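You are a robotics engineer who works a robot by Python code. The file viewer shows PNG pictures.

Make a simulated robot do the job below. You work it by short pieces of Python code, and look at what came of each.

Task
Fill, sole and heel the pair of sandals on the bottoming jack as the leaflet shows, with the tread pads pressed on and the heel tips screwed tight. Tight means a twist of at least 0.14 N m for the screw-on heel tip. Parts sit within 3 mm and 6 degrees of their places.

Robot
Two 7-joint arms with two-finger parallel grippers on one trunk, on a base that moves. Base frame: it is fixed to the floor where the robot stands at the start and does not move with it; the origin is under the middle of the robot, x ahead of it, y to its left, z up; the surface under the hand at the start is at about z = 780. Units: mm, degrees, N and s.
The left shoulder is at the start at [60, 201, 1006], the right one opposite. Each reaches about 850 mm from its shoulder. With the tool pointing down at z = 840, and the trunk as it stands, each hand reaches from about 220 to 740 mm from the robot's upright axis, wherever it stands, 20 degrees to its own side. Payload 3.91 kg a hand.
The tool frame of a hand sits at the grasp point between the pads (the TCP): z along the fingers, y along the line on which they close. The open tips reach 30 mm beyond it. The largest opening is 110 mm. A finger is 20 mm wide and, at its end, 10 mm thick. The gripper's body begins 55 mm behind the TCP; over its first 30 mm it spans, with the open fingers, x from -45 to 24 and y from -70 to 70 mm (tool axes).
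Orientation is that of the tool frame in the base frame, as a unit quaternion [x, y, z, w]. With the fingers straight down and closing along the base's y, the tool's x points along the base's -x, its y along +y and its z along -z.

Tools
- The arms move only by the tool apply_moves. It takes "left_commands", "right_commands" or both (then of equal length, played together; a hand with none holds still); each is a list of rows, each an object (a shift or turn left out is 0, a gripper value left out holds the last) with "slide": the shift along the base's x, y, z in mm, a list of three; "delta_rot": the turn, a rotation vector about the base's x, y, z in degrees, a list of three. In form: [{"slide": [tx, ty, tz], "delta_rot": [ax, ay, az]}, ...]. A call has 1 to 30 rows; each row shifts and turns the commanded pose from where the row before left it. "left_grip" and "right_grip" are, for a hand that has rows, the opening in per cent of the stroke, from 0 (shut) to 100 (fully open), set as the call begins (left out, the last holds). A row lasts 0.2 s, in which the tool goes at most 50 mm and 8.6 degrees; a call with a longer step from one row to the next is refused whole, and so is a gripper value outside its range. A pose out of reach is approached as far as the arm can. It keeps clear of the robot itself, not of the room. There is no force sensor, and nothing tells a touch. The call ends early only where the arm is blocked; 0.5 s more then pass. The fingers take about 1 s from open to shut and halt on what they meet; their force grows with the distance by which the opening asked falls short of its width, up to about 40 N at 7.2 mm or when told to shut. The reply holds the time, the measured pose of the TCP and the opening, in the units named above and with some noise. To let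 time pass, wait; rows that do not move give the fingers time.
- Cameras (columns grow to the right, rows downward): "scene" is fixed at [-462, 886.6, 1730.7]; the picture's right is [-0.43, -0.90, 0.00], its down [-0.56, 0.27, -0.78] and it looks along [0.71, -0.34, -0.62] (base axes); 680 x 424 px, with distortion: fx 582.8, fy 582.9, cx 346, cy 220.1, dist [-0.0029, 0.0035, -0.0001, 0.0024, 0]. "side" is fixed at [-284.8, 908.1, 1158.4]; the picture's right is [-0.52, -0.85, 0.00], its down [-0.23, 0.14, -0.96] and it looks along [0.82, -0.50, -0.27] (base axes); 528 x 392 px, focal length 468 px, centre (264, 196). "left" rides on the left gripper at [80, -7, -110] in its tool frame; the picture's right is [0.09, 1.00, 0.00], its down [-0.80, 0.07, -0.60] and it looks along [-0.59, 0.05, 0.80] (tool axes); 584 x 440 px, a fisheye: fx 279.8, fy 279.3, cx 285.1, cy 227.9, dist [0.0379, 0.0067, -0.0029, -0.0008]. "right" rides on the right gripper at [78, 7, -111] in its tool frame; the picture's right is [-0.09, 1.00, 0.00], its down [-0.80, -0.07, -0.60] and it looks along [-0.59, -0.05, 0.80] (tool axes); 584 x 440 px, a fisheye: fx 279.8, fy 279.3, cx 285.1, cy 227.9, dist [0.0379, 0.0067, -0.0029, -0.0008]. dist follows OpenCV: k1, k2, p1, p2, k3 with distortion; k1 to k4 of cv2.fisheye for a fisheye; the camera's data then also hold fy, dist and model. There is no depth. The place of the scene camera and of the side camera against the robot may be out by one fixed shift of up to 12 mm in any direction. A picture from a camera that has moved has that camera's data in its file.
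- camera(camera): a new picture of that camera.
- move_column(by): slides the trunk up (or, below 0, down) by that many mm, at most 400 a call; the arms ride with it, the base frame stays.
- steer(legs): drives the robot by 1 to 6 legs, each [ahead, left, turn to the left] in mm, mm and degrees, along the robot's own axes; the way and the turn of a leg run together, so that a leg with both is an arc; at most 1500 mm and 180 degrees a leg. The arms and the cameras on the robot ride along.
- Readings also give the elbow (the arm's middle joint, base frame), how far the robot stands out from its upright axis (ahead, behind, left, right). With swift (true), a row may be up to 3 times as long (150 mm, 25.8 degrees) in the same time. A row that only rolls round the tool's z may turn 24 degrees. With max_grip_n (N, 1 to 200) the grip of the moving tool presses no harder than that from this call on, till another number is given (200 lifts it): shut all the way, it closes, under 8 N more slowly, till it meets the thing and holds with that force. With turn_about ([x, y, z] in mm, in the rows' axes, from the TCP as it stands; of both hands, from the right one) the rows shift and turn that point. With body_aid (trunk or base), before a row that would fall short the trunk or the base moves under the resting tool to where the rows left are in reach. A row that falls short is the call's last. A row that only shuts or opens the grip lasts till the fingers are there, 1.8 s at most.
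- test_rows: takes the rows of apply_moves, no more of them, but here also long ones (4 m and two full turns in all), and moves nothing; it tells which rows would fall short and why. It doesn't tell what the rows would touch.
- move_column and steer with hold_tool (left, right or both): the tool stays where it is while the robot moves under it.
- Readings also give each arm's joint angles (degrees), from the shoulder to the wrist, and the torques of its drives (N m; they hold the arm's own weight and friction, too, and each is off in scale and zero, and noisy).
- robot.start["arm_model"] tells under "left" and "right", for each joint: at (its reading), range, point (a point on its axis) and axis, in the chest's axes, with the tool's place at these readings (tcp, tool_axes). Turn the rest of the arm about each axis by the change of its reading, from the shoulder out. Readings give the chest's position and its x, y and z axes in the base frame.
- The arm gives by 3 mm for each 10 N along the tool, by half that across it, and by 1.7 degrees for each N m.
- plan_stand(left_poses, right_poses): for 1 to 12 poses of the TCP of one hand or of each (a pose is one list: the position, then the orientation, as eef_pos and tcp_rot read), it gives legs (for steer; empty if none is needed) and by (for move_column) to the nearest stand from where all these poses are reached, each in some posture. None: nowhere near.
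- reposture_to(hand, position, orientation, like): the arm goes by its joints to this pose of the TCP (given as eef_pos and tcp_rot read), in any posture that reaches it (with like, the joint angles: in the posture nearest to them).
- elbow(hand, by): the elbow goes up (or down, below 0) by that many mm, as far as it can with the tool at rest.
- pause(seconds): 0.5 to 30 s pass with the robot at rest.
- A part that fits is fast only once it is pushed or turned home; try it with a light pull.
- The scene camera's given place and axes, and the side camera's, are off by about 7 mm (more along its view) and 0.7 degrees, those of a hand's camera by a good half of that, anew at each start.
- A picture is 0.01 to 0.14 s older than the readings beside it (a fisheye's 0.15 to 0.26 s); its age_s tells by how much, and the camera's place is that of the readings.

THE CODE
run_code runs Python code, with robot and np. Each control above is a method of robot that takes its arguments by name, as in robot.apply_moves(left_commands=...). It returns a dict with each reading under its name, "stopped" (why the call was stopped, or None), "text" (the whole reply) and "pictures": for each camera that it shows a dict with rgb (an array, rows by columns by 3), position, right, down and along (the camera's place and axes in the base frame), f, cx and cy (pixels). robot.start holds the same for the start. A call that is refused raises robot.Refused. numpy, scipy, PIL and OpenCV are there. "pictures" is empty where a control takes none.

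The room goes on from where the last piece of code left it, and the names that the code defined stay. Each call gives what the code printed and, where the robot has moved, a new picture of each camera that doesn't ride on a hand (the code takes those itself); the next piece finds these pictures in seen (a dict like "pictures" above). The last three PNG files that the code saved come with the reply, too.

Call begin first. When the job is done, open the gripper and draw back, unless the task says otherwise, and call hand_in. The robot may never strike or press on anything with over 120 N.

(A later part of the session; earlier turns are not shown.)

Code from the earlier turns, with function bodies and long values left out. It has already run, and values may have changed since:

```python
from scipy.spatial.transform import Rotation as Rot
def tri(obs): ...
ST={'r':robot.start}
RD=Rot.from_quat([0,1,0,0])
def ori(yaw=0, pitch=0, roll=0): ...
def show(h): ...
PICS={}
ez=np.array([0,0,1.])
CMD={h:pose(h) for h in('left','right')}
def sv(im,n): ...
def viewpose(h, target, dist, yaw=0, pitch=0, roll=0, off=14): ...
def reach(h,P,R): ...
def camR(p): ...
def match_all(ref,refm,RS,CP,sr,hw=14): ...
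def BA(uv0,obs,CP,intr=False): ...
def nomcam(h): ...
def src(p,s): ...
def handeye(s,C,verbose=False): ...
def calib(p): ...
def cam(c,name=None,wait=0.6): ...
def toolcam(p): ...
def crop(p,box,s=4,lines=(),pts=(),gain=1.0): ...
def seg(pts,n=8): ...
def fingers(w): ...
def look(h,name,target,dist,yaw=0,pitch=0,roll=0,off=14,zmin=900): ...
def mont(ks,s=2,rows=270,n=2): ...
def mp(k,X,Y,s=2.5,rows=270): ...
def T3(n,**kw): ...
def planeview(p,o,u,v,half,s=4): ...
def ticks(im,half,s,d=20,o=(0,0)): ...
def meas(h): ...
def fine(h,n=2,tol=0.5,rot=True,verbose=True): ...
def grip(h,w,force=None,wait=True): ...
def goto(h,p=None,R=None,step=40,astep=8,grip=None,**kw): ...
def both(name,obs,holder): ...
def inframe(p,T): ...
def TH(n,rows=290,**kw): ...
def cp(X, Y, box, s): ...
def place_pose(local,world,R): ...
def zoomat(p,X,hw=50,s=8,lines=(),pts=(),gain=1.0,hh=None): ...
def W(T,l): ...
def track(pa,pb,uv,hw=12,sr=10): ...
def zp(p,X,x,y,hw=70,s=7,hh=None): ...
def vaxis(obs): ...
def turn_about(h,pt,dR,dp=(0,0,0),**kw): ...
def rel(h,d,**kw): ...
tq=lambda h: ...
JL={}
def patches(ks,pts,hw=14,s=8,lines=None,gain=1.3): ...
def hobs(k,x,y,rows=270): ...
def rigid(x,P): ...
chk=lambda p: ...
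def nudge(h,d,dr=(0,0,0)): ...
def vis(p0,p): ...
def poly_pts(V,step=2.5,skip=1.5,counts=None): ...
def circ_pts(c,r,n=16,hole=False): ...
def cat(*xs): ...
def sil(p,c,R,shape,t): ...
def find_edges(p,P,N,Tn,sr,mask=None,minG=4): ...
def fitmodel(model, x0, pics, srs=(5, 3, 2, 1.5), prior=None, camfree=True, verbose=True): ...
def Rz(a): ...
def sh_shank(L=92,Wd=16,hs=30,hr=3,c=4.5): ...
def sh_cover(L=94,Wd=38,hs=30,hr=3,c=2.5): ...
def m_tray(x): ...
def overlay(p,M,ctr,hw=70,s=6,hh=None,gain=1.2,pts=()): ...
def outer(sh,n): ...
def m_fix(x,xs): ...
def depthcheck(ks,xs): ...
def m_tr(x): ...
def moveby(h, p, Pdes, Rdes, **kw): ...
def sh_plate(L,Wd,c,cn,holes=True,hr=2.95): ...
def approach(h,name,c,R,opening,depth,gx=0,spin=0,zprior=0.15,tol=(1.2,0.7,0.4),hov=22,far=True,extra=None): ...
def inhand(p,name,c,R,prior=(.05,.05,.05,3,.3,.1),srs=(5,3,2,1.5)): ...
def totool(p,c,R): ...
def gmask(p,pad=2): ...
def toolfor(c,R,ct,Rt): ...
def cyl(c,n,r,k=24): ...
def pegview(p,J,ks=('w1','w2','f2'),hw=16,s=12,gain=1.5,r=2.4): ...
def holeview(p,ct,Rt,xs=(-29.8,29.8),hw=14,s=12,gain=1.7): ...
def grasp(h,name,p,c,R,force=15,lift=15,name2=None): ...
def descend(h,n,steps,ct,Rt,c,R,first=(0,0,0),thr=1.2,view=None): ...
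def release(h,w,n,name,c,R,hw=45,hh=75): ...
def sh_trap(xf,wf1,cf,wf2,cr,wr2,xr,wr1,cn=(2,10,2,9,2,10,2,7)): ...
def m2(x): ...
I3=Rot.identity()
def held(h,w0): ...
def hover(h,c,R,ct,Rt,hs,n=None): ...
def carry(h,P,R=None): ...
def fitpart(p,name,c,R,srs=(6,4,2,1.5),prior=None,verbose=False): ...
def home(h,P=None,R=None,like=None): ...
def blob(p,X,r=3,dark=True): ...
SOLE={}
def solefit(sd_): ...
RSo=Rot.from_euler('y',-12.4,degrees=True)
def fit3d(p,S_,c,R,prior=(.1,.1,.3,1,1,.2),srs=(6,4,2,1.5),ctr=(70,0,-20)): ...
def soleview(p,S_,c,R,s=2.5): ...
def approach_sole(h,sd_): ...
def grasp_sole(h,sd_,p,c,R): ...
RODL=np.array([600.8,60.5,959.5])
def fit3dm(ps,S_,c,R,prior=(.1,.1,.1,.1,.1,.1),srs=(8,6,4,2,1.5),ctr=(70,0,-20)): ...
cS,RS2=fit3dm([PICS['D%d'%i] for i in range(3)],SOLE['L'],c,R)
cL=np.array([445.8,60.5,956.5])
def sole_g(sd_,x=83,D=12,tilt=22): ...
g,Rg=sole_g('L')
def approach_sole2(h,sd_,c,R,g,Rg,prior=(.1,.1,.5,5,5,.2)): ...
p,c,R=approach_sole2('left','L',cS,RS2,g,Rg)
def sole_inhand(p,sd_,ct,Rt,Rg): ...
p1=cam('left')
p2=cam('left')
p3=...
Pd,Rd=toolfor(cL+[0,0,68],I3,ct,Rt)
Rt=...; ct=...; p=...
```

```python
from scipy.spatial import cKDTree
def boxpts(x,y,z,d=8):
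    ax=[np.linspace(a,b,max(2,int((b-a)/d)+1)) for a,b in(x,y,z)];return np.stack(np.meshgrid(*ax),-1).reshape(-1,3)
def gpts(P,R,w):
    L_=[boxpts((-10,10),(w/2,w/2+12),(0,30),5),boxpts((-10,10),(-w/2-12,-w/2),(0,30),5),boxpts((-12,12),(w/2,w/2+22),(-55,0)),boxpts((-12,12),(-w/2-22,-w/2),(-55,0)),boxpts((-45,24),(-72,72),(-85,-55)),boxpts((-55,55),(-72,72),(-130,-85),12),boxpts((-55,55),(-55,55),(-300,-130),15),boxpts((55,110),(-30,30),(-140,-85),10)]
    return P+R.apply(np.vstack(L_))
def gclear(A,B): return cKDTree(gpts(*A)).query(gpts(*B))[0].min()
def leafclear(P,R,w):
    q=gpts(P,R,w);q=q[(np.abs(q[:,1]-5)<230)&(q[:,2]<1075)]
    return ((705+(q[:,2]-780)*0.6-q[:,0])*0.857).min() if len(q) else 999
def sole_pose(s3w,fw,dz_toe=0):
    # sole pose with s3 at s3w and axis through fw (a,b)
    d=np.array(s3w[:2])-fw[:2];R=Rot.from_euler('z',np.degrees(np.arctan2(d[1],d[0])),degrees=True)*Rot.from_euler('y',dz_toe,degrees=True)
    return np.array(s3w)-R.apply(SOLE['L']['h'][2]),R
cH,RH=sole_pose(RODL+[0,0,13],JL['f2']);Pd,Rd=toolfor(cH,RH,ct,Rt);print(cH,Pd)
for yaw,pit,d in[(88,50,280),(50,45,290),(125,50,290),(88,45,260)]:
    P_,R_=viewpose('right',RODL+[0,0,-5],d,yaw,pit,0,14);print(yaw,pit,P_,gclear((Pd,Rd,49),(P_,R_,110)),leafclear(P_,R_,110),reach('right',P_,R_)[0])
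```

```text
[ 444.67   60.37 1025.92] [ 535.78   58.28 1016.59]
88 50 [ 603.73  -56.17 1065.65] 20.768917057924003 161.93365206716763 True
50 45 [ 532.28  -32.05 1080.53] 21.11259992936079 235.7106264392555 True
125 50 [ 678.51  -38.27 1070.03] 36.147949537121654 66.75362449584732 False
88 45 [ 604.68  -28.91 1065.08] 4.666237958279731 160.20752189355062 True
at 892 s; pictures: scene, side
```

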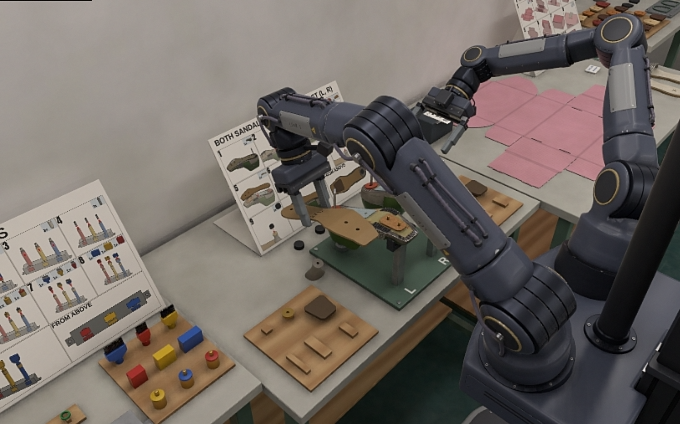

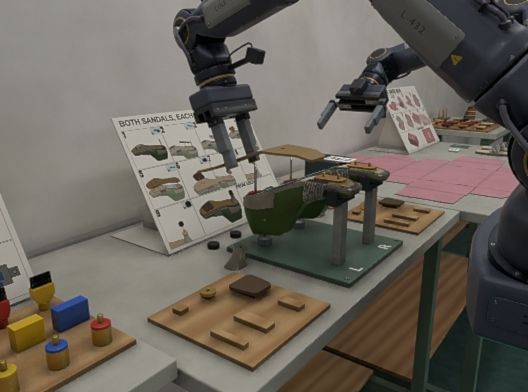

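```python
goto('left',Pd,Rd,step=10,astep=2);held('left',ST['w0']);p=cam('left');ct,Rt=sole_inhand(p,'L',ct,Rt,Rg)
print('s3 world',W(p['T'],ct+Rt.apply(SOLE['L']['h'][2])),'s2',W(p['T'],ct))
def obs_view(o,name,target,d,yaw,pit,hold,minc=20,off=14):
    P_,R_=viewpose(o,target,d,yaw,pit,0,off);Ph,Rh=CMD[hold];wh=ST['r'][hold+'_gripper_width'];wo=ST['r'][o+'_gripper_width']
    P0,R0=CMD[o];dr=(R_*R0.inv()).as_rotvec()
    cl=min(gclear((Ph,Rh,wh),(P0+(P_-P0)*t,Rot.from_rotvec(dr*t)*R0,wo)) for t in(.25,.5,.75,1))
    ok,t=reach(o,P_,R_)
    if cl<minc or not ok or leafclear(P_,R_,wo)<25: print(name,'skip',P_,cl,t,leafclear(P_,R_,wo));return
    goto(o,P_,R_);return both(name,o,hold)
q0=obs_view('right','V0',RODL+[0,0,-5],285,88,54,'left')
q1=obs_view('right','V1',RODL+[0,0,-5],300,48,50,'left')
def rodview(q,ROD,hw=30,s=9,hh=42):
    return zoomat(q,ROD+[0,0,-12],hw,s,[np.array([ROD+[0,0,-60],ROD+[0,0,-48]]),np.array([ROD+[0,0,20],ROD+[0,0,30]])],[],1.4,hh)[:2*hh*s-2,:2*hw*s-2]
sv(np.hstack([rodview(q,RODL) for q in(q0,q1) if q]),'a.png')
sv(np.hstack([q['rgb'][::-1,::-1] for q in(q0,q1) if q]),'b.png')
```

```text
w 48.8 ct [87.65  3.07 26.43] rot [-0.93 -0.56  0.32] (64, np.float64(0.11)) s3 [-77.03   2.1   15.87]
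s3 world [600.94  59.8  972.45] s2 [ 444.55   60.32 1025.12]
at 900 s; pictures: scene, side, a.png, b.png
```

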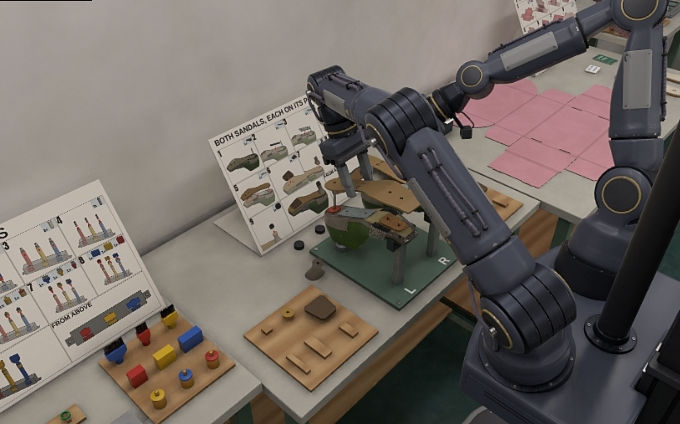

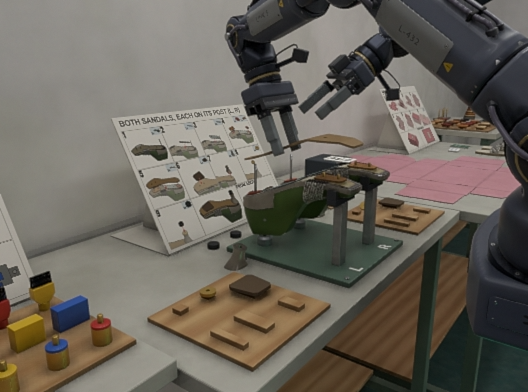

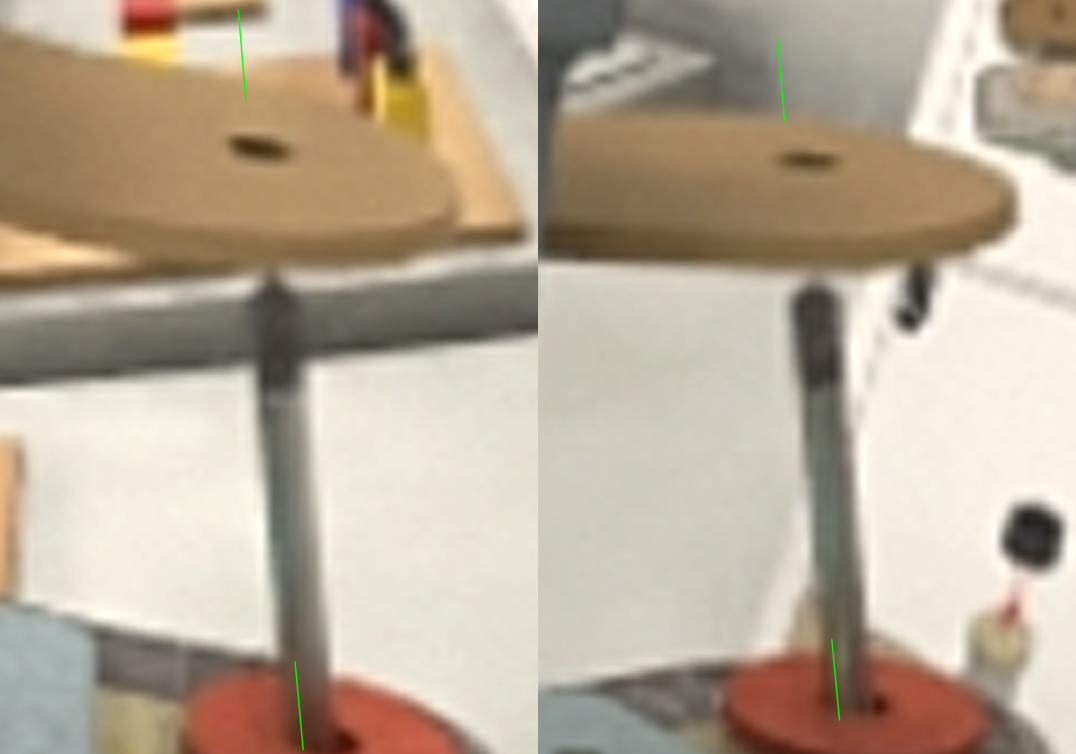

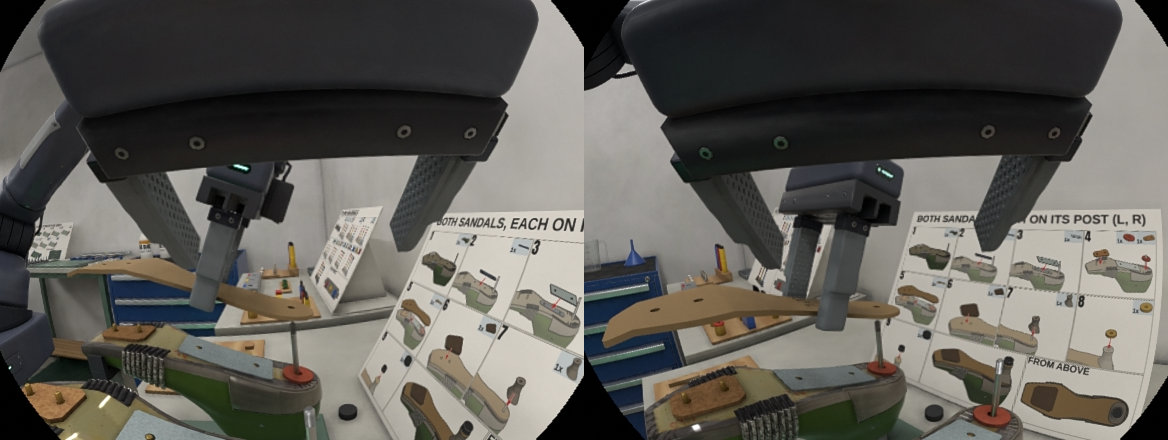

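```python
def rz(q,ROD,x,y): return zp(q,ROD+[0,0,-12],x,y,hw=30,s=9,hh=42)
X3,r=tri([rz(q0,RODL,259,148),rz(q1,RODL,269,160)]);print('hole',X3,r)
Xt,r=tri([rz(q0,RODL,273,282),rz(q1,RODL,277,286)]);print('tip',Xt,r)
print(vaxis([rz(q0,RODL,282,390),rz(q1,RODL,283,390)]),vaxis([rz(q0,RODL,304,660),rz(q1,RODL,301,640)]))
print('own',W(q1['other']['T'],ct+Rt.apply(SOLE['L']['h'][2])),W(q0['other']['T'],ct+Rt.apply(SOLE['L']['h'][2])))
```

```text
hole [601.76  58.39 974.87] [[-0.0, 0.1], [-0.0, -0.1]]
tip [602.04  59.19 959.12] [[0.0, -0.0], [0.0, 0.0]]
(array([602.04,  59.72]), array([0., 0.])) (array([601.87,  60.35]), array([0., 0.]))
own [600.93  60.13 972.35] [600.98  60.03 972.35]
at 900 s; pictures: none, as the robot has not moved
```

```python
S2=W(q1['other']['T'],ct);S1=W(q1['other']['T'],ct+Rt.apply(SOLE['L']['h'][0]))
sv(patches([q0,q1],[S2,S1,JL['f2'],JL['f1']],hw=18,s=8,gain=1.5),'a.png')
```

```text
at 900 s; pictures: a.png
```

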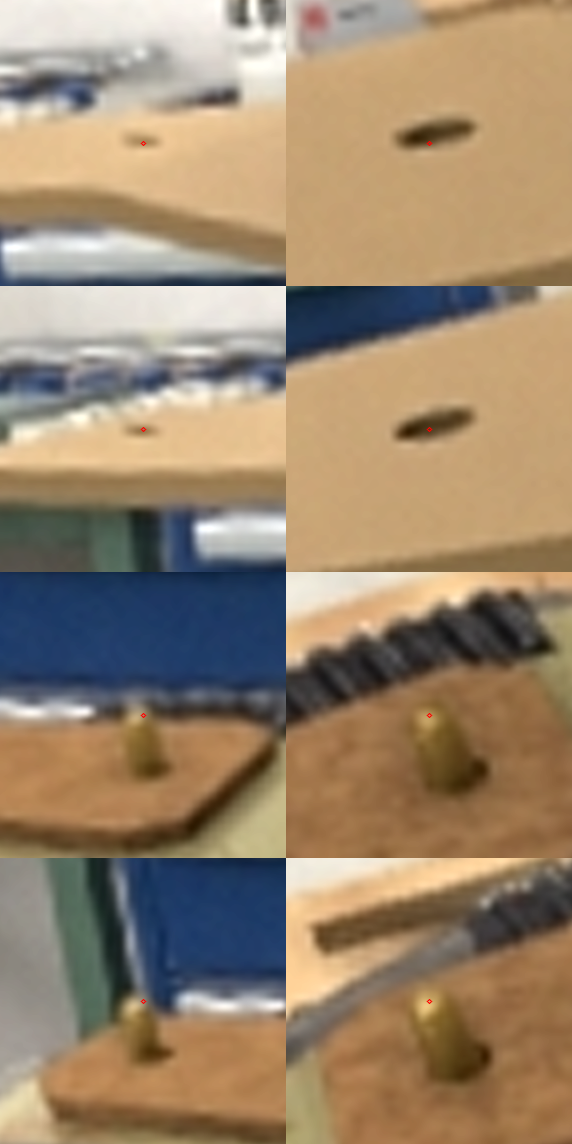

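```python
turn_about('left',X3,Rot.from_euler('y',1.0,degrees=True),dp=(0.3,0.8,-8),step=3)
q1=both('V1','right','left');q0=obs_view('right','V0',RODL+[0,0,-5],285,88,54,'left')
sv(np.hstack([rodview(q,RODL) for q in(q0,q1) if q]),'a.png')
p=q0['other'];ct,Rt=sole_inhand(p,'L',ct,Rt,Rg);print(W(p['T'],ct+Rt.apply(SOLE['L']['h'][2])),W(p['T'],ct))
```

```text
w 48.6 ct [87.59  3.29 27.05] rot [-0.97 -0.93  0.47] (64, np.float64(0.09)) s3 [-77.01   1.86  15.42]
[601.2   60.68 965.26] [ 445.65   61.61 1020.35]
at 904 s; pictures: scene, side, a.png
```

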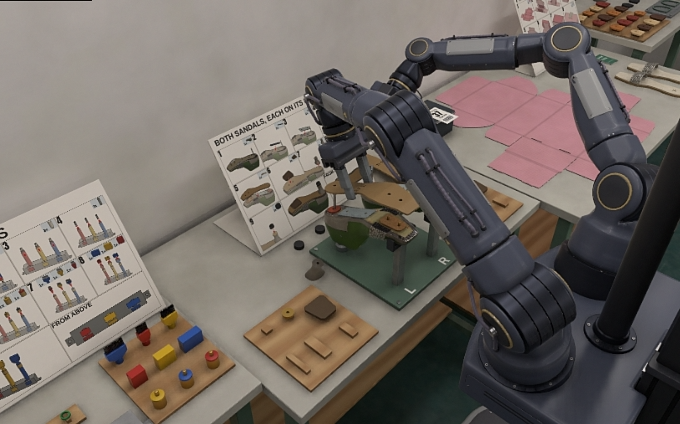

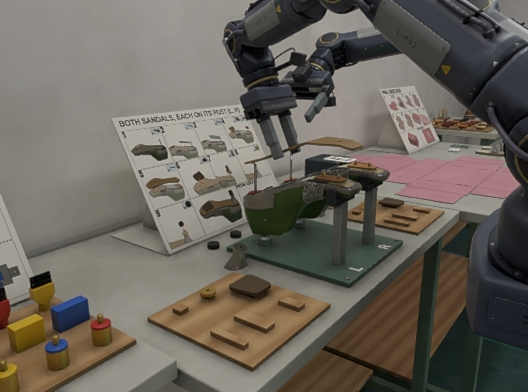

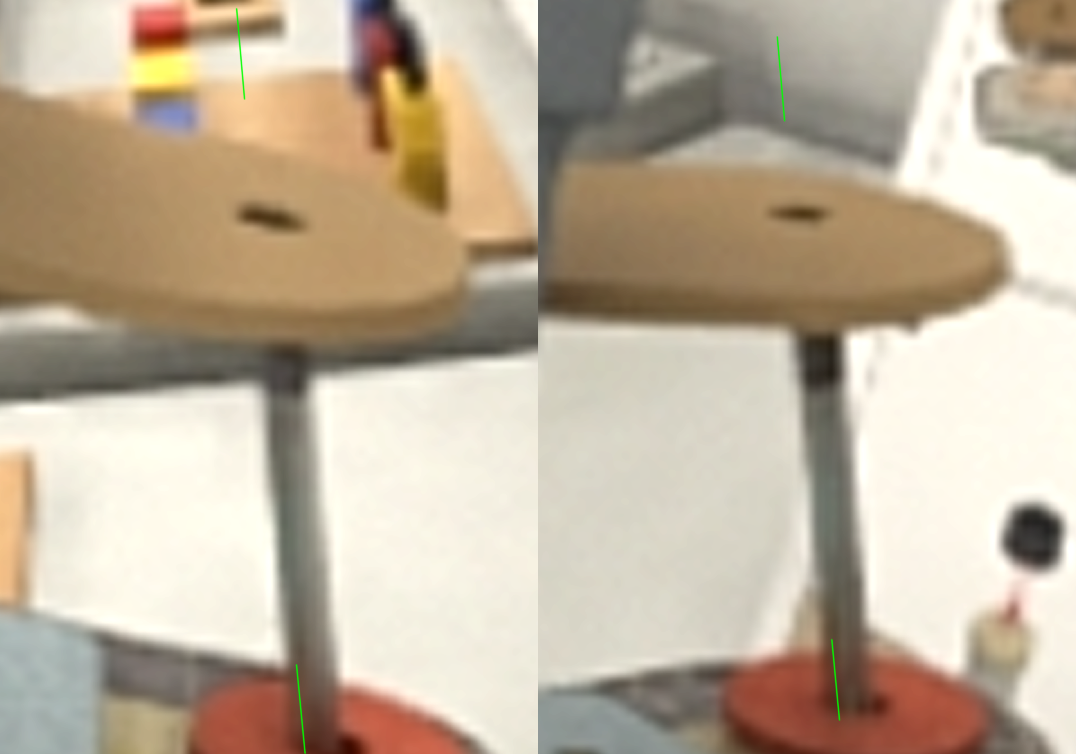

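```python
t0=tq('left');ims=[]
for i,d in enumerate([3.5,3.5,4]):
    rel('left',np.array([0,0,-d])+([0.4,-0.5,0] if i==0 else 0),step=2);q=both('V0','right','left');p=q['other']
    c2,R2=sole_inhand(p,'L',ct,Rt,Rg);print(W(p['T'],ct+Rt.apply(SOLE['L']['h'][2])),(tq('left')-t0)[:6]);ims.append(rodview(q,RODL))
    if np.degrees((R2*Rt.inv()).magnitude())>1.2: break
sv(np.hstack(ims),'a.png')
```

```text
w 48.6 ct [87.56  3.34 27.05] rot [-0.65 -0.86  0.5 ] (64, np.float64(0.09)) s3 [-77.05   1.91  15.63]
[600.62  60.59 961.3 ] [ 0.01 -0.05  0.    0.1  -0.03  0.04]
w 48.6 ct [87.59  3.37 27.22] rot [-0.84 -1.11  0.5 ] (64, np.float64(0.1)) s3 [-76.97   1.88  15.1 ]
[601.62  59.55 956.42] [-0.14 -0.2  -0.01 -0.05 -0.02 -0.04]
w 48.6 ct [87.6   3.41 27.26] rot [-0.73 -1.1   0.54] (63, np.float64(0.12)) s3 [-76.97   1.83  15.14]
[601.45  60.49 952.34] [ 0.06 -0.26 -0.15  0.1  -0.05  0.  ]
at 908 s; pictures: scene, side, a.png
```

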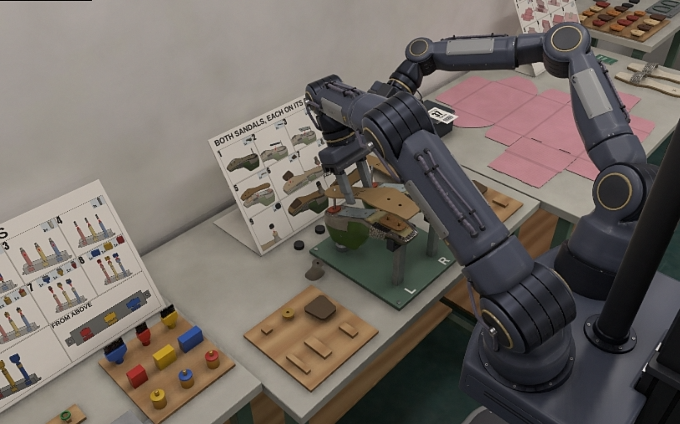

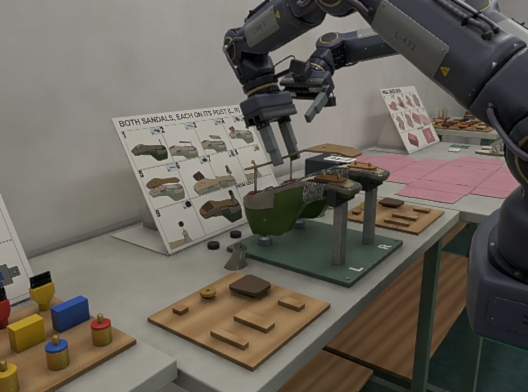

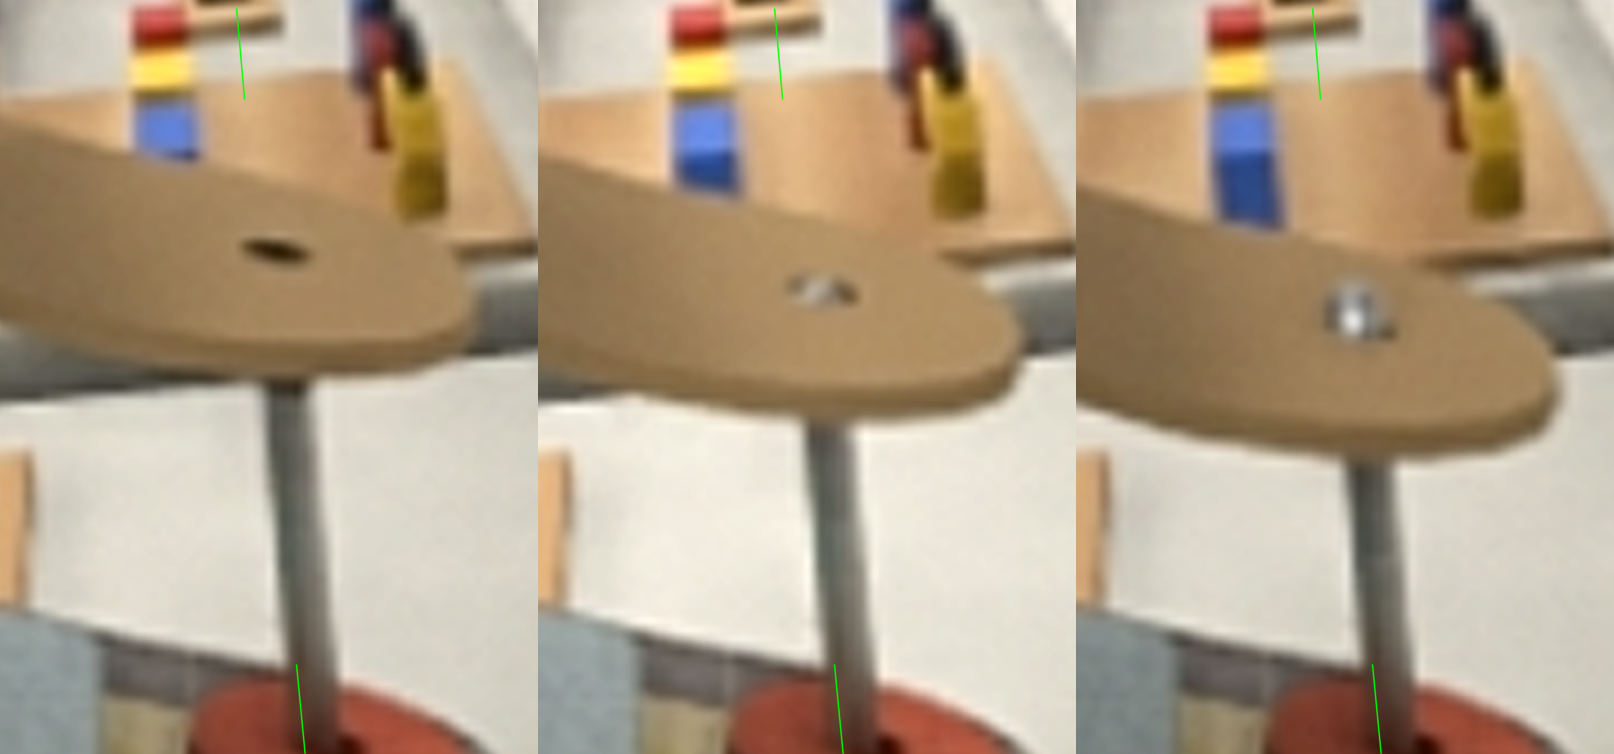

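```python
P_,R_=viewpose('right',[490,60,950],295,88,60,0,14);print(P_,gpts(P_,R_,110)[:,2].min(),gclear((CMD['left'][0]-[0,0,50],CMD['left'][1],49),(P_,R_,110)))
q=obs_view('right','V2',[490,60,950],295,88,60,'left')
t0=tq('left')
for d in [12,14,14]:
    rel('left',[0,0,-d],step=4);p=cam('left');ct,Rt=sole_inhand(p,'L',ct,Rt,Rg);print(W(p['T'],ct+Rt.apply(SOLE['L']['h'][2])),W(p['T'],ct),(tq('left')-t0)[:6])
q=both('V2','right','left');p=q['other']
sv(zoomat(q,[520,60,940],130,5,gain=1.3,hh=60),'a.png')
sv(zoomat(p,JL['f2'],22,12,[cyl(JL['f2'],[0,0,1],2.4)],[],1.6),'b.png')
```

```text
[ 491.82  -88.6  1043.36] 990.6002070449128 47.70811845436427
w 48.6 ct [87.56  3.53 27.75] rot [-0.6  -1.46  0.63] (63, np.float64(0.11)) s3 [-76.92   1.72  14.6 ]
[601.76  59.7  940.55] [445.71  60.99 994.17] [-0.2  -0.15 -0.07 -0.2   0.03  0.02]
w 48.5 ct [87.4   3.72 29.55] rot [-0.39 -2.69  0.78] (62, np.float64(0.11)) s3 [-76.76   1.5   12.89]
[602.52  59.38 930.16] [445.47  60.69 980.8 ] [-0.12 -0.15  0.22 -0.38  0.   -0.17]
w 48.5 ct [87.36  3.79 29.82] rot [-0.27 -2.84  0.84] (62, np.float64(0.1)) s3 [-76.74   1.41  12.71]
[603.21  58.96 916.1 ] [445.94  60.58 966.05] [ 0.18  0.36 -0.28 -0.42 -0.1  -0.33]
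at 916 s; pictures: scene, side, a.png, b.png
```

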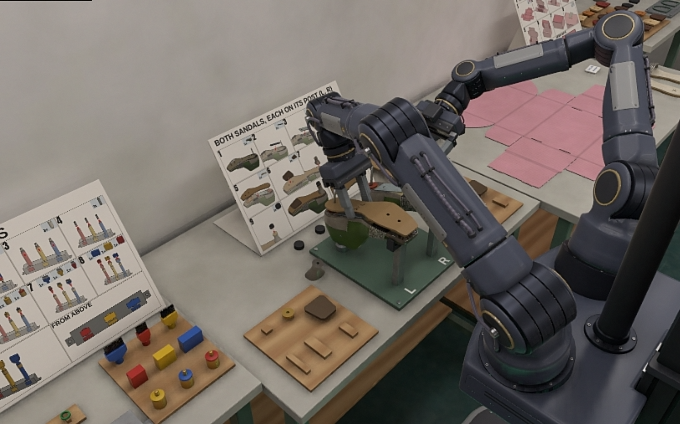

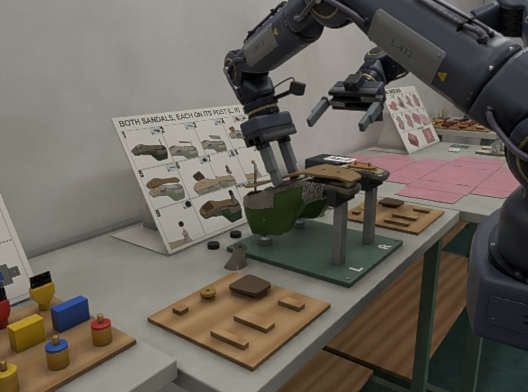

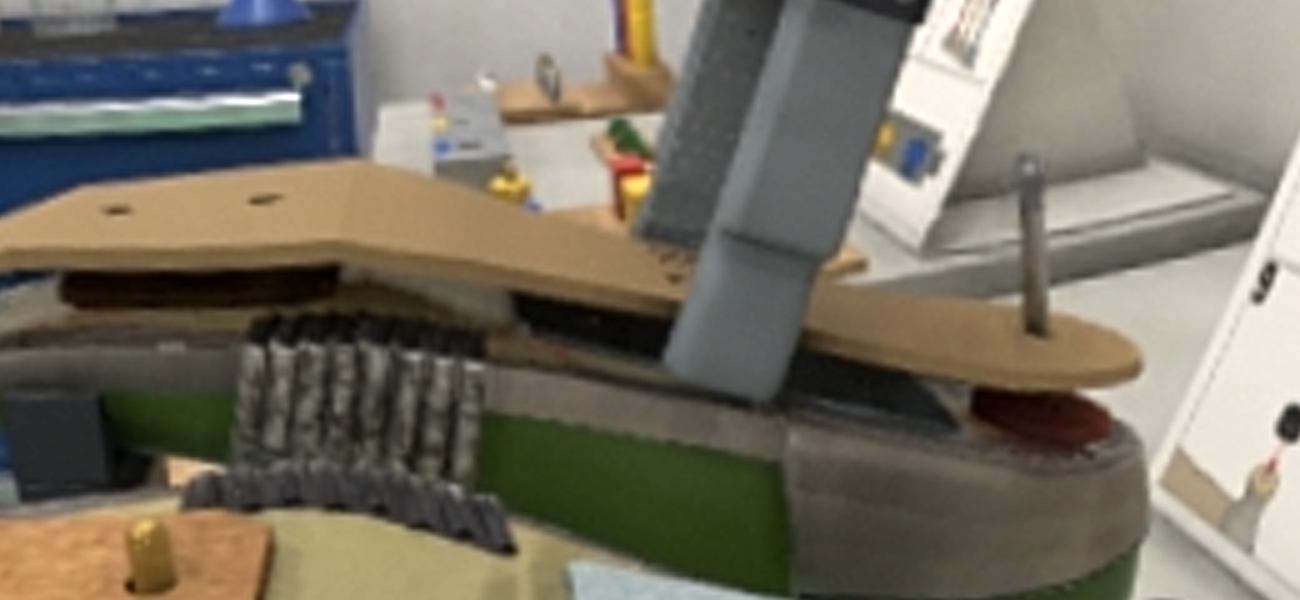

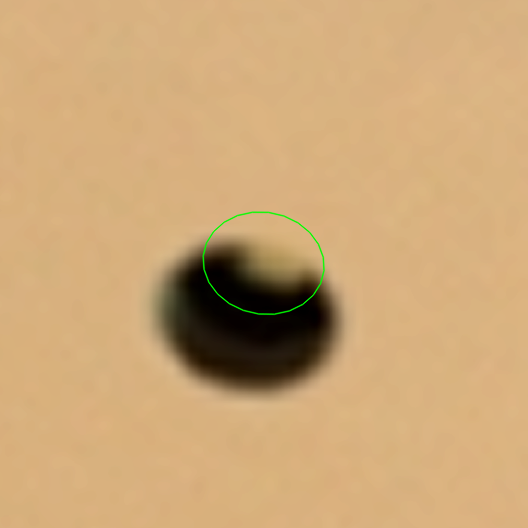

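```python
t0=tq('left');ims=[]
for i,d in enumerate([2.5,2,1.5]):
    rel('left',np.array([0,0,-d])+([-0.7,0,0] if i==0 else 0),step=2);q=both('V2','right','left');p=q['other']
    ct,Rt=sole_inhand(p,'L',ct,Rt,Rg);dt=tq('left')-t0;print(W(p['T'],ct+Rt.apply(SOLE['L']['h'][2])),W(p['T'],ct),dt[:6])
    ims.append(zoomat(p,JL['f2'],22,10,[cyl(JL['f2'],[0,0,1],2.4)],[],1.6)[:438,:438])
    if dt[1]+dt[3]>2.4: break
sv(zoomat(q,[520,60,940],130,5,gain=1.3,hh=60),'a.png');sv(np.hstack(ims),'b.png')
```

```text
w 48.5 ct [87.3   3.77 29.72] rot [-0.52 -2.71  0.81] (63, np.float64(0.12)) s3 [-76.85   1.43  13.01]
[602.74  59.67 912.49] [445.63  61.47 962.92] [-0.12 -0.27  0.23  0.1   0.12  0.35]
w 48.5 ct [87.34  3.78 29.49] rot [-0.67 -2.6   0.81] (63, np.float64(0.08)) s3 [-76.84   1.41  13.09]
[602.1   59.37 911.04] [445.07  60.78 961.74] [-0.26 -0.04  0.18  1.23  0.15  0.69]
w 48.5 ct [87.34  3.81 28.86] rot [-0.69 -2.03  0.8 ] (63, np.float64(0.1)) s3 [-77.     1.48  14.08]
[600.5   60.3  908.57] [444.13  61.57 961.27] [ 0.72  0.64 -0.51  1.35 -0.39  0.3 ]
at 919 s; pictures: scene, side, a.png, b.png
```

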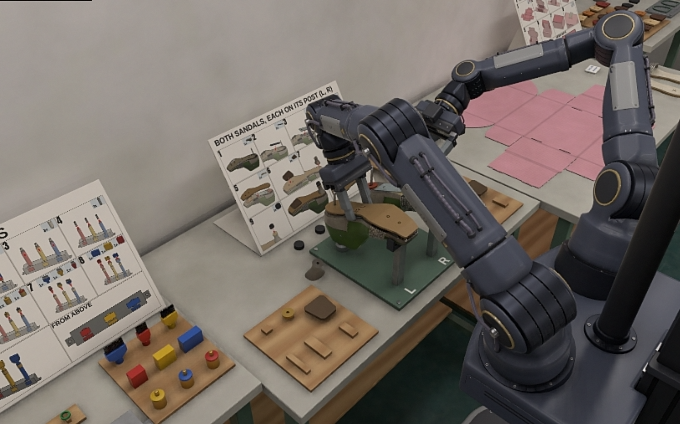

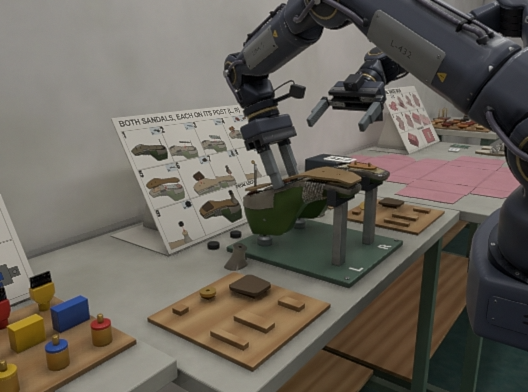

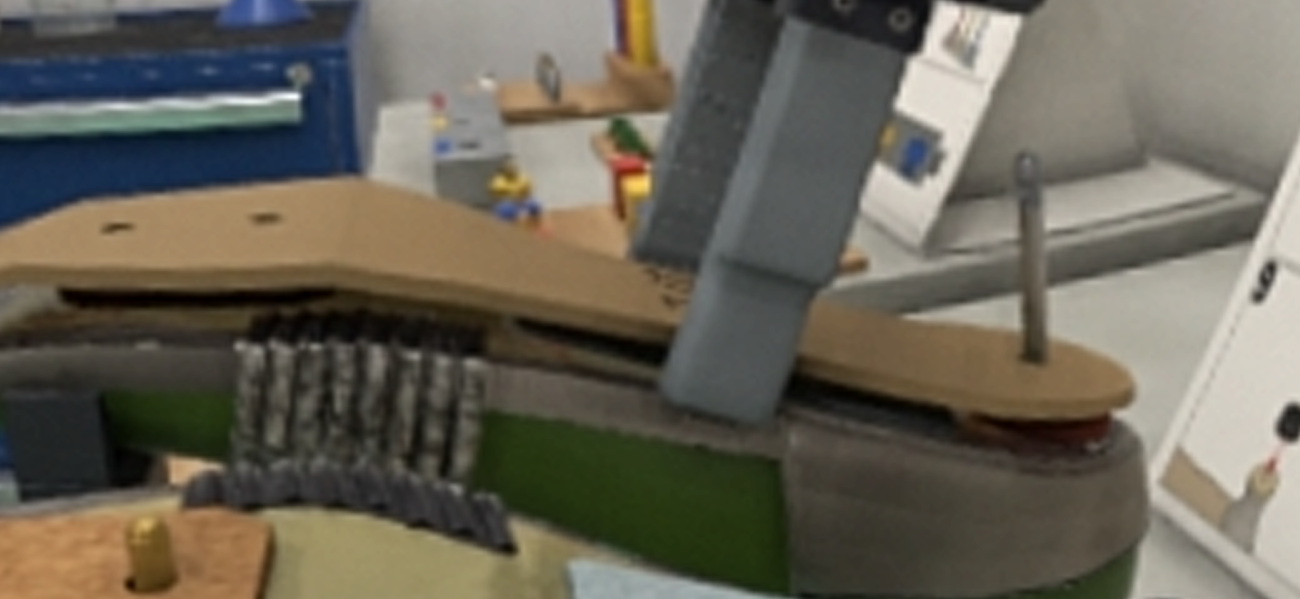

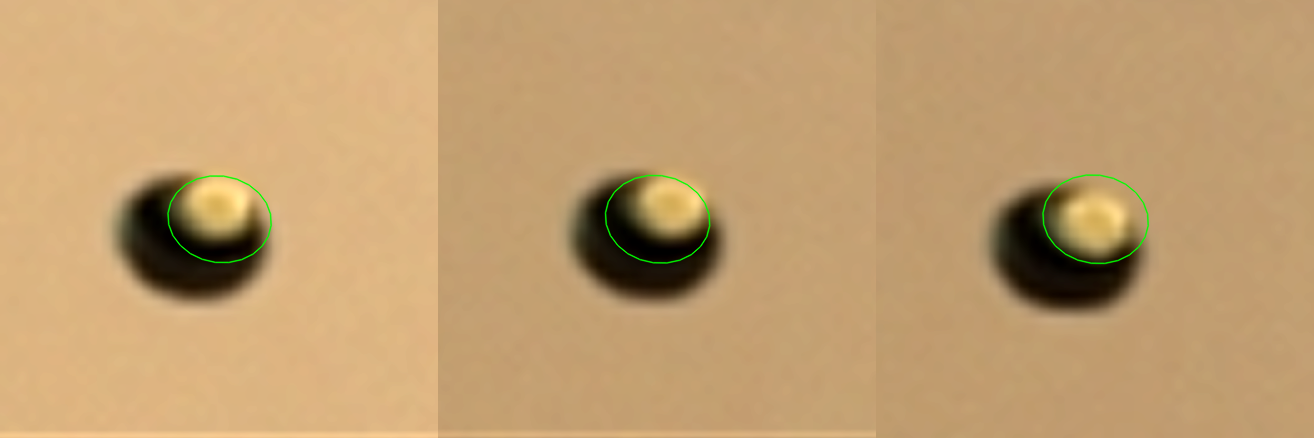

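```python
rel('left',[0.7,-0.9,0]);p=cam('left');ct,Rt=sole_inhand(p,'L',ct,Rt,Rg);print(W(p['T'],ct+Rt.apply(SOLE['L']['h'][2])),W(p['T'],ct),(tq('left')-t0)[:6])
ims=[zoomat(p,JL['f2'],22,10,[cyl(JL['f2'],[0,0,1],2.4)],[],1.6)[:438,:438]]
grip('left',66);up=-CMD['left'][1].apply(ez)
rel('left',up*6,step=3);rel('left',up*24,step=10)
q=both('V2','right','left');p=q['other']
ims.append(zoomat(p,JL['f2'],22,10,[cyl(JL['f2'],[0,0,1],2.4)],[],1.6)[:438,:438])
c,R=fit3d(p,SOLE['L'],cL+[0,0,1],I3,prior=(.1,.1,.1,.5,.3,.1));print(c,R.as_rotvec(degrees=True),ST['res'])
sv(zoomat(q,[520,60,940],130,5,gain=1.3,hh=60),'a.png');sv(np.hstack(ims),'b.png')
```

```text
w 48.5 ct [87.39  3.85 28.81] rot [-0.83 -2.08  0.85] (64, np.float64(0.1)) s3 [-76.93   1.35  13.89]
[603.03  58.92 908.5 ] [446.45  60.97 960.54] [-0.1   0.29  0.03  0.73 -0.03  0.14]
[445.9   59.86 957.88] [ 0.02 -0.06 -0.06] (95, np.float64(0.16))
at 923 s; pictures: scene, side, a.png, b.png
```

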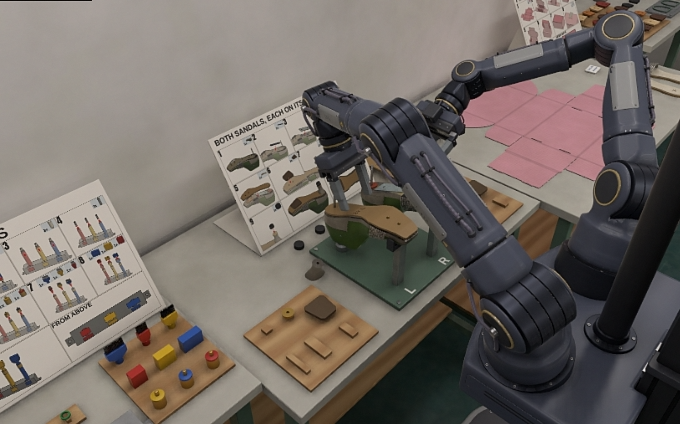

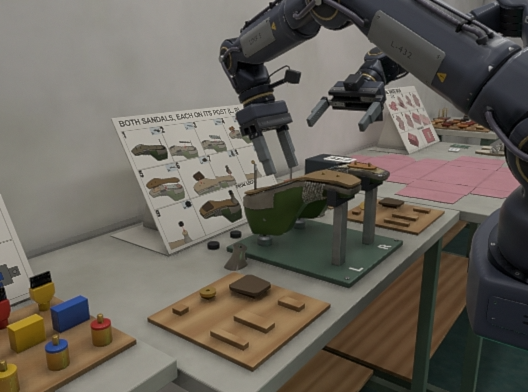

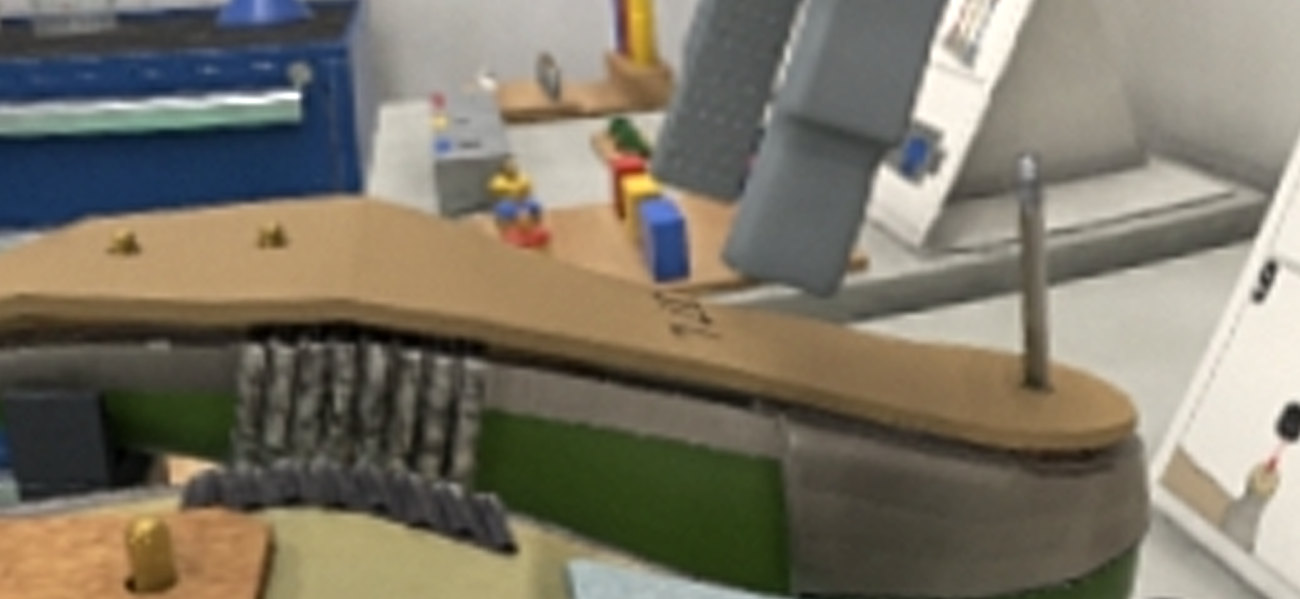

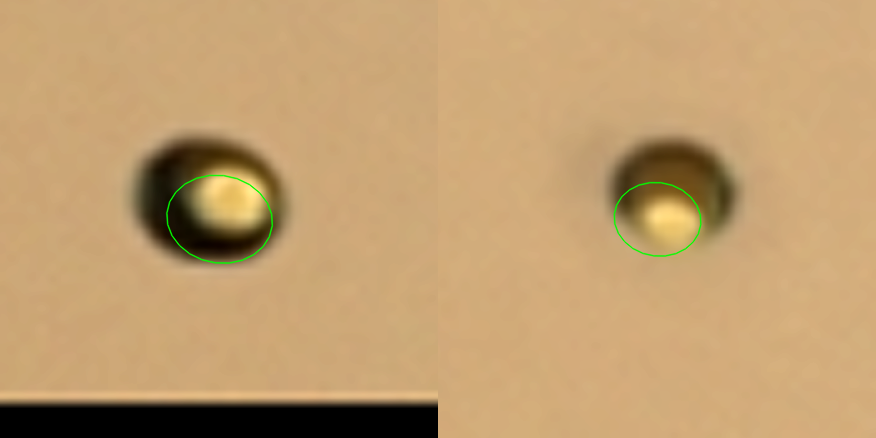

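```python
cLs=c.copy()
goto('left',[530,100,1060],ori(0,0),grip=100);goto('left',[500,260,1050],ori(0,0))
goto('right',[520,-200,1060],ori(0,0));goto('right',[640,-281,980],ori(0,0))
gR,Rg=sole_g('R');c=SOLE['R']['H'][1].copy();R=RSo
print(c,R.as_rotvec(degrees=True),c+R.apply(gR),reach('right',c+R.apply(gR),R*Rg),leafclear(c+R.apply(gR),R*Rg,68));show('right')
```

```text
[ 661.74 -280.88  804.14] [  0.  -12.4   0. ] [ 751.33 -278.28  814.6 ] (False, 'right hand would fall short: row 1 (row 1: joint 4 at its end (1 is at the shoulder); short by 108.0 mm and 6.0 degrees; no clear posture reaches the last pose from here; it does with the base 200.0 mm ahead and 0.0 to the left; with body_aid the robot looks for a place from which the rows are in reach)') -43.77621943576725
right p [ 641.01 -280.36  980.7 ] err [1.01 0.64 0.7 ] [ 0.13  0.09 -0.28] w 110.0 q [4.1, 53.8, 1.1, 48.5, -21.5, 77.2, 1.5]
at 931 s; pictures: scene, side
```

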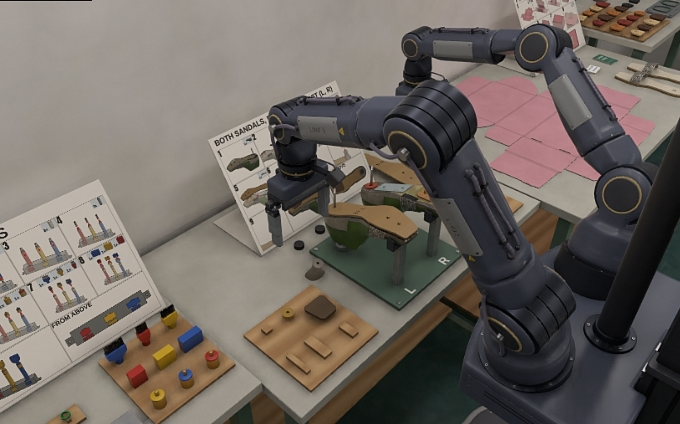

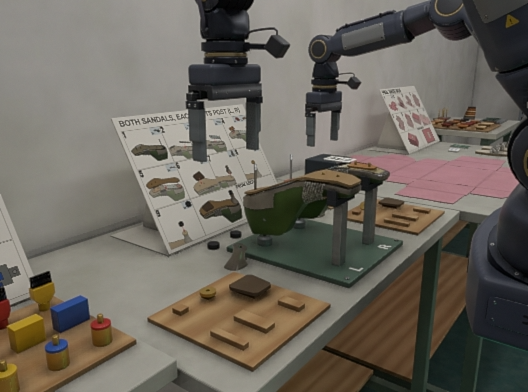

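```python
p=cam('right','E0')
edge=np.array([[705,-205,780],[705+0.6*260,-205,1040]]);edge=edge[0]+np.linspace(0,1,20)[:,None]*(edge[1]-edge[0])
ims=[zoomat(PICS[k],[730,-240,830],130,2.6,[edge],gain=1.1,hh=110)[:570,:674] for k in['E0','SR0','SR1','SR2']]
sv(np.vstack([np.hstack(ims[:2]),np.hstack(ims[2:])]),'a.png')
for k in['E0','SR0','SR1','SR2']:print(k,PICS[k]['position'])
for tl in(0,4,8,12):
    g_,Rg_=sole_g('R',83,11,tl)
    for sh in([0,0,0],[-40,-15,0]): print(tl,sh,c+sh+R.apply(g_),reach('right',c+sh+R.apply(g_),R*Rg_)[1][:140])
```

```text
E0 [ 566.1  -272.51 1086.01]
SR0 [ 633.87 -281.86 1002.53]
SR1 [ 562.94 -282.6   953.9 ]
SR2 [ 602.66 -221.48  983.68]
0 [0, 0, 0] [ 744.25 -278.28  815.41] every row is in reach
0 [-40, -15, 0] [ 704.25 -293.28  815.41] every row is in reach
4 [0, 0, 0] [ 745.55 -278.28  815.65] right hand would fall short: row 1 (row 1: joint 4 at its end (1 is at the shoulder); short by 21.0 mm and 1.0 degrees; no clear posture rea
4 [-40, -15, 0] [ 705.55 -293.28  815.65] every row is in reach
8 [0, 0, 0] [ 746.87 -278.28  815.79] right hand would fall short: row 1 (row 1: joint 4 at its end (1 is at the shoulder); short by 49.0 mm and 1.0 degrees; no clear posture rea
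8 [-40, -15, 0] [ 706.87 -293.28  815.79] every row is in reach
12 [0, 0, 0] [ 748.2  -278.28  815.85] right hand would fall short: row 1 (row 1: joint 4 at its end (1 is at the shoulder); short by 71.0 mm and 0.0 degrees; no clear posture rea
12 [-40, -15, 0] [ 708.2  -293.28  815.85] right hand would fall short: row 1 (row 1: joint 4 at its end (1 is at the shoulder); short by 6.0 mm and 0.0 degrees; the last pose is in r
at 931 s; pictures: scene, side, a.png
```

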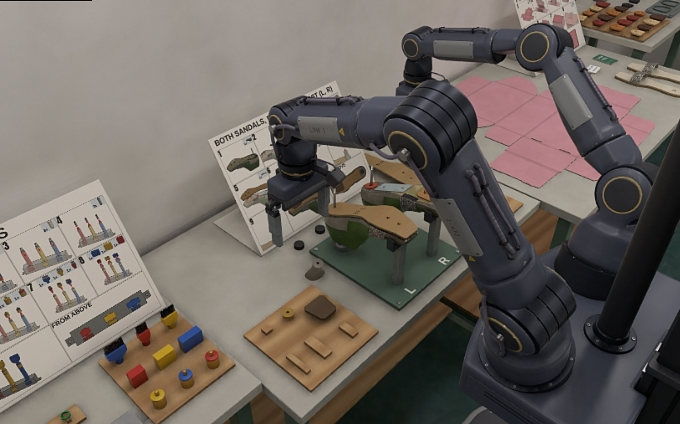

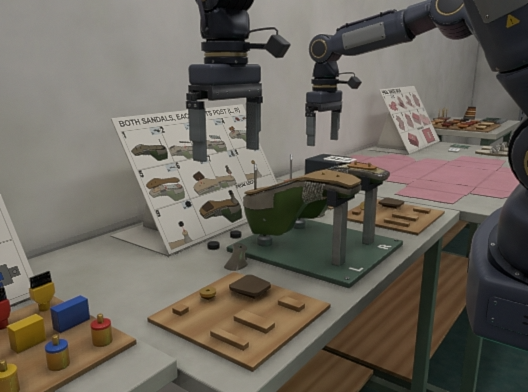

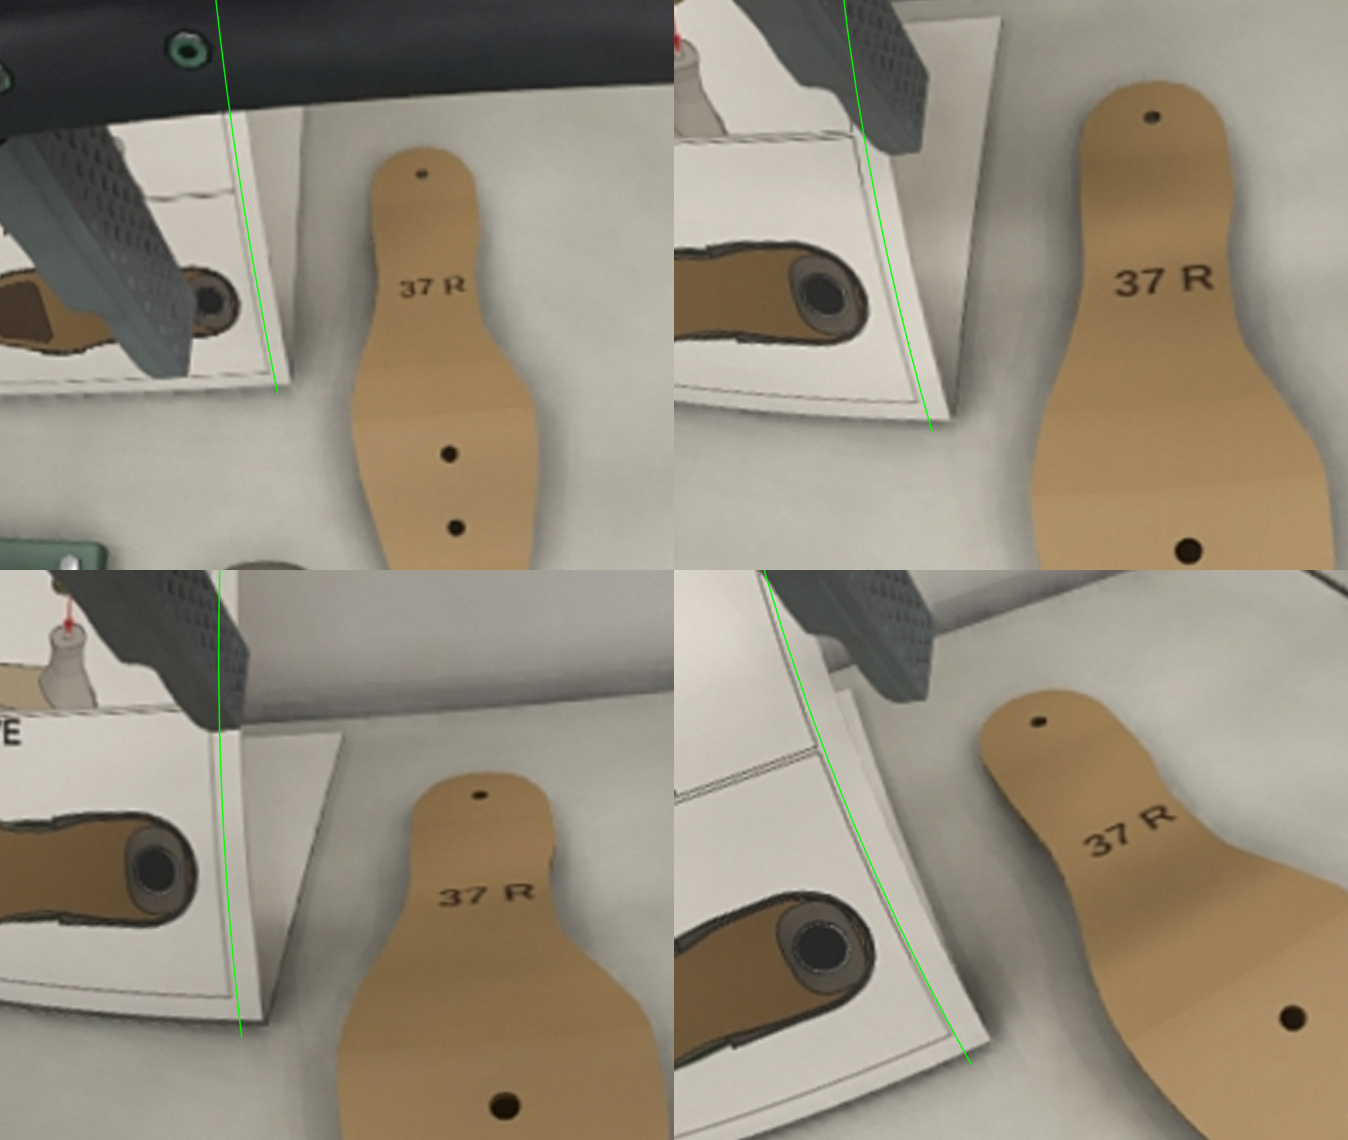

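```python
g1=np.array([8,0.9,30-14.]);c=SOLE['R']['H'][1].copy();R=RSo
def approach_sole2(h,sd_,c,R,g,Rg,prior=(.1,.1,.5,5,5,.2),op=68,hs=(100,40,18)):
    S_=SOLE[sd_];Pd,Rd=c+R.apply(g),R*Rg;up=-Rd.apply(ez)
    goto(h,Pd+up*hs[0],Rd,grip=op/1.1);goto(h,Pd+up*hs[1],Rd,step=20)
    for i,hh in enumerate([hs[2],0,0,0,0,0]):
        p=cam(h);c,R=fit3d(p,S_,c,R,prior=prior);Pd,Rd=c+R.apply(g),R*Rg
        e=Rd.inv().apply(p['T'][0]-Pd);print(i,c,R.as_euler('ZYX',degrees=True),'err',e,ST['res'])
        if i>=2 and np.all(np.abs(e)<(1.5,0.8,1.0)) or i==5:break
        moveby(h,p,Pd+up*hh,Rd,step=10)
    show(h);return p,c,R
p,c,R=approach_sole2('right','R',c,R,g1,RD,op=92)
sv(soleview(p,SOLE['R'],c,R),'a.png')
```

```text
0 [ 662.6  -280.58  804.13] [ -0.12 -12.4    0.01] err [  0.17   0.18 -41.8 ] (139, np.float64(0.16))
1 [ 661.31 -280.58  803.94] [ -0.07 -12.4   -0.01] err [  0.52  -0.11 -17.41] (113, np.float64(0.13))
2 [ 662.13 -281.07  804.13] [ -0.   -12.37  -0.04] err [-1.15 -0.34 -0.68] (99, np.float64(0.13))
right p [ 667.49 -280.84  822.5 ] err [ 1.8  -1.16  1.21] [ 0.04  0.13 -0.19] w 92.1 q [9.0, 64.3, -0.8, 58.0, -24.1, 44.1, 4.2]
at 938 s; pictures: scene, side, a.png
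```

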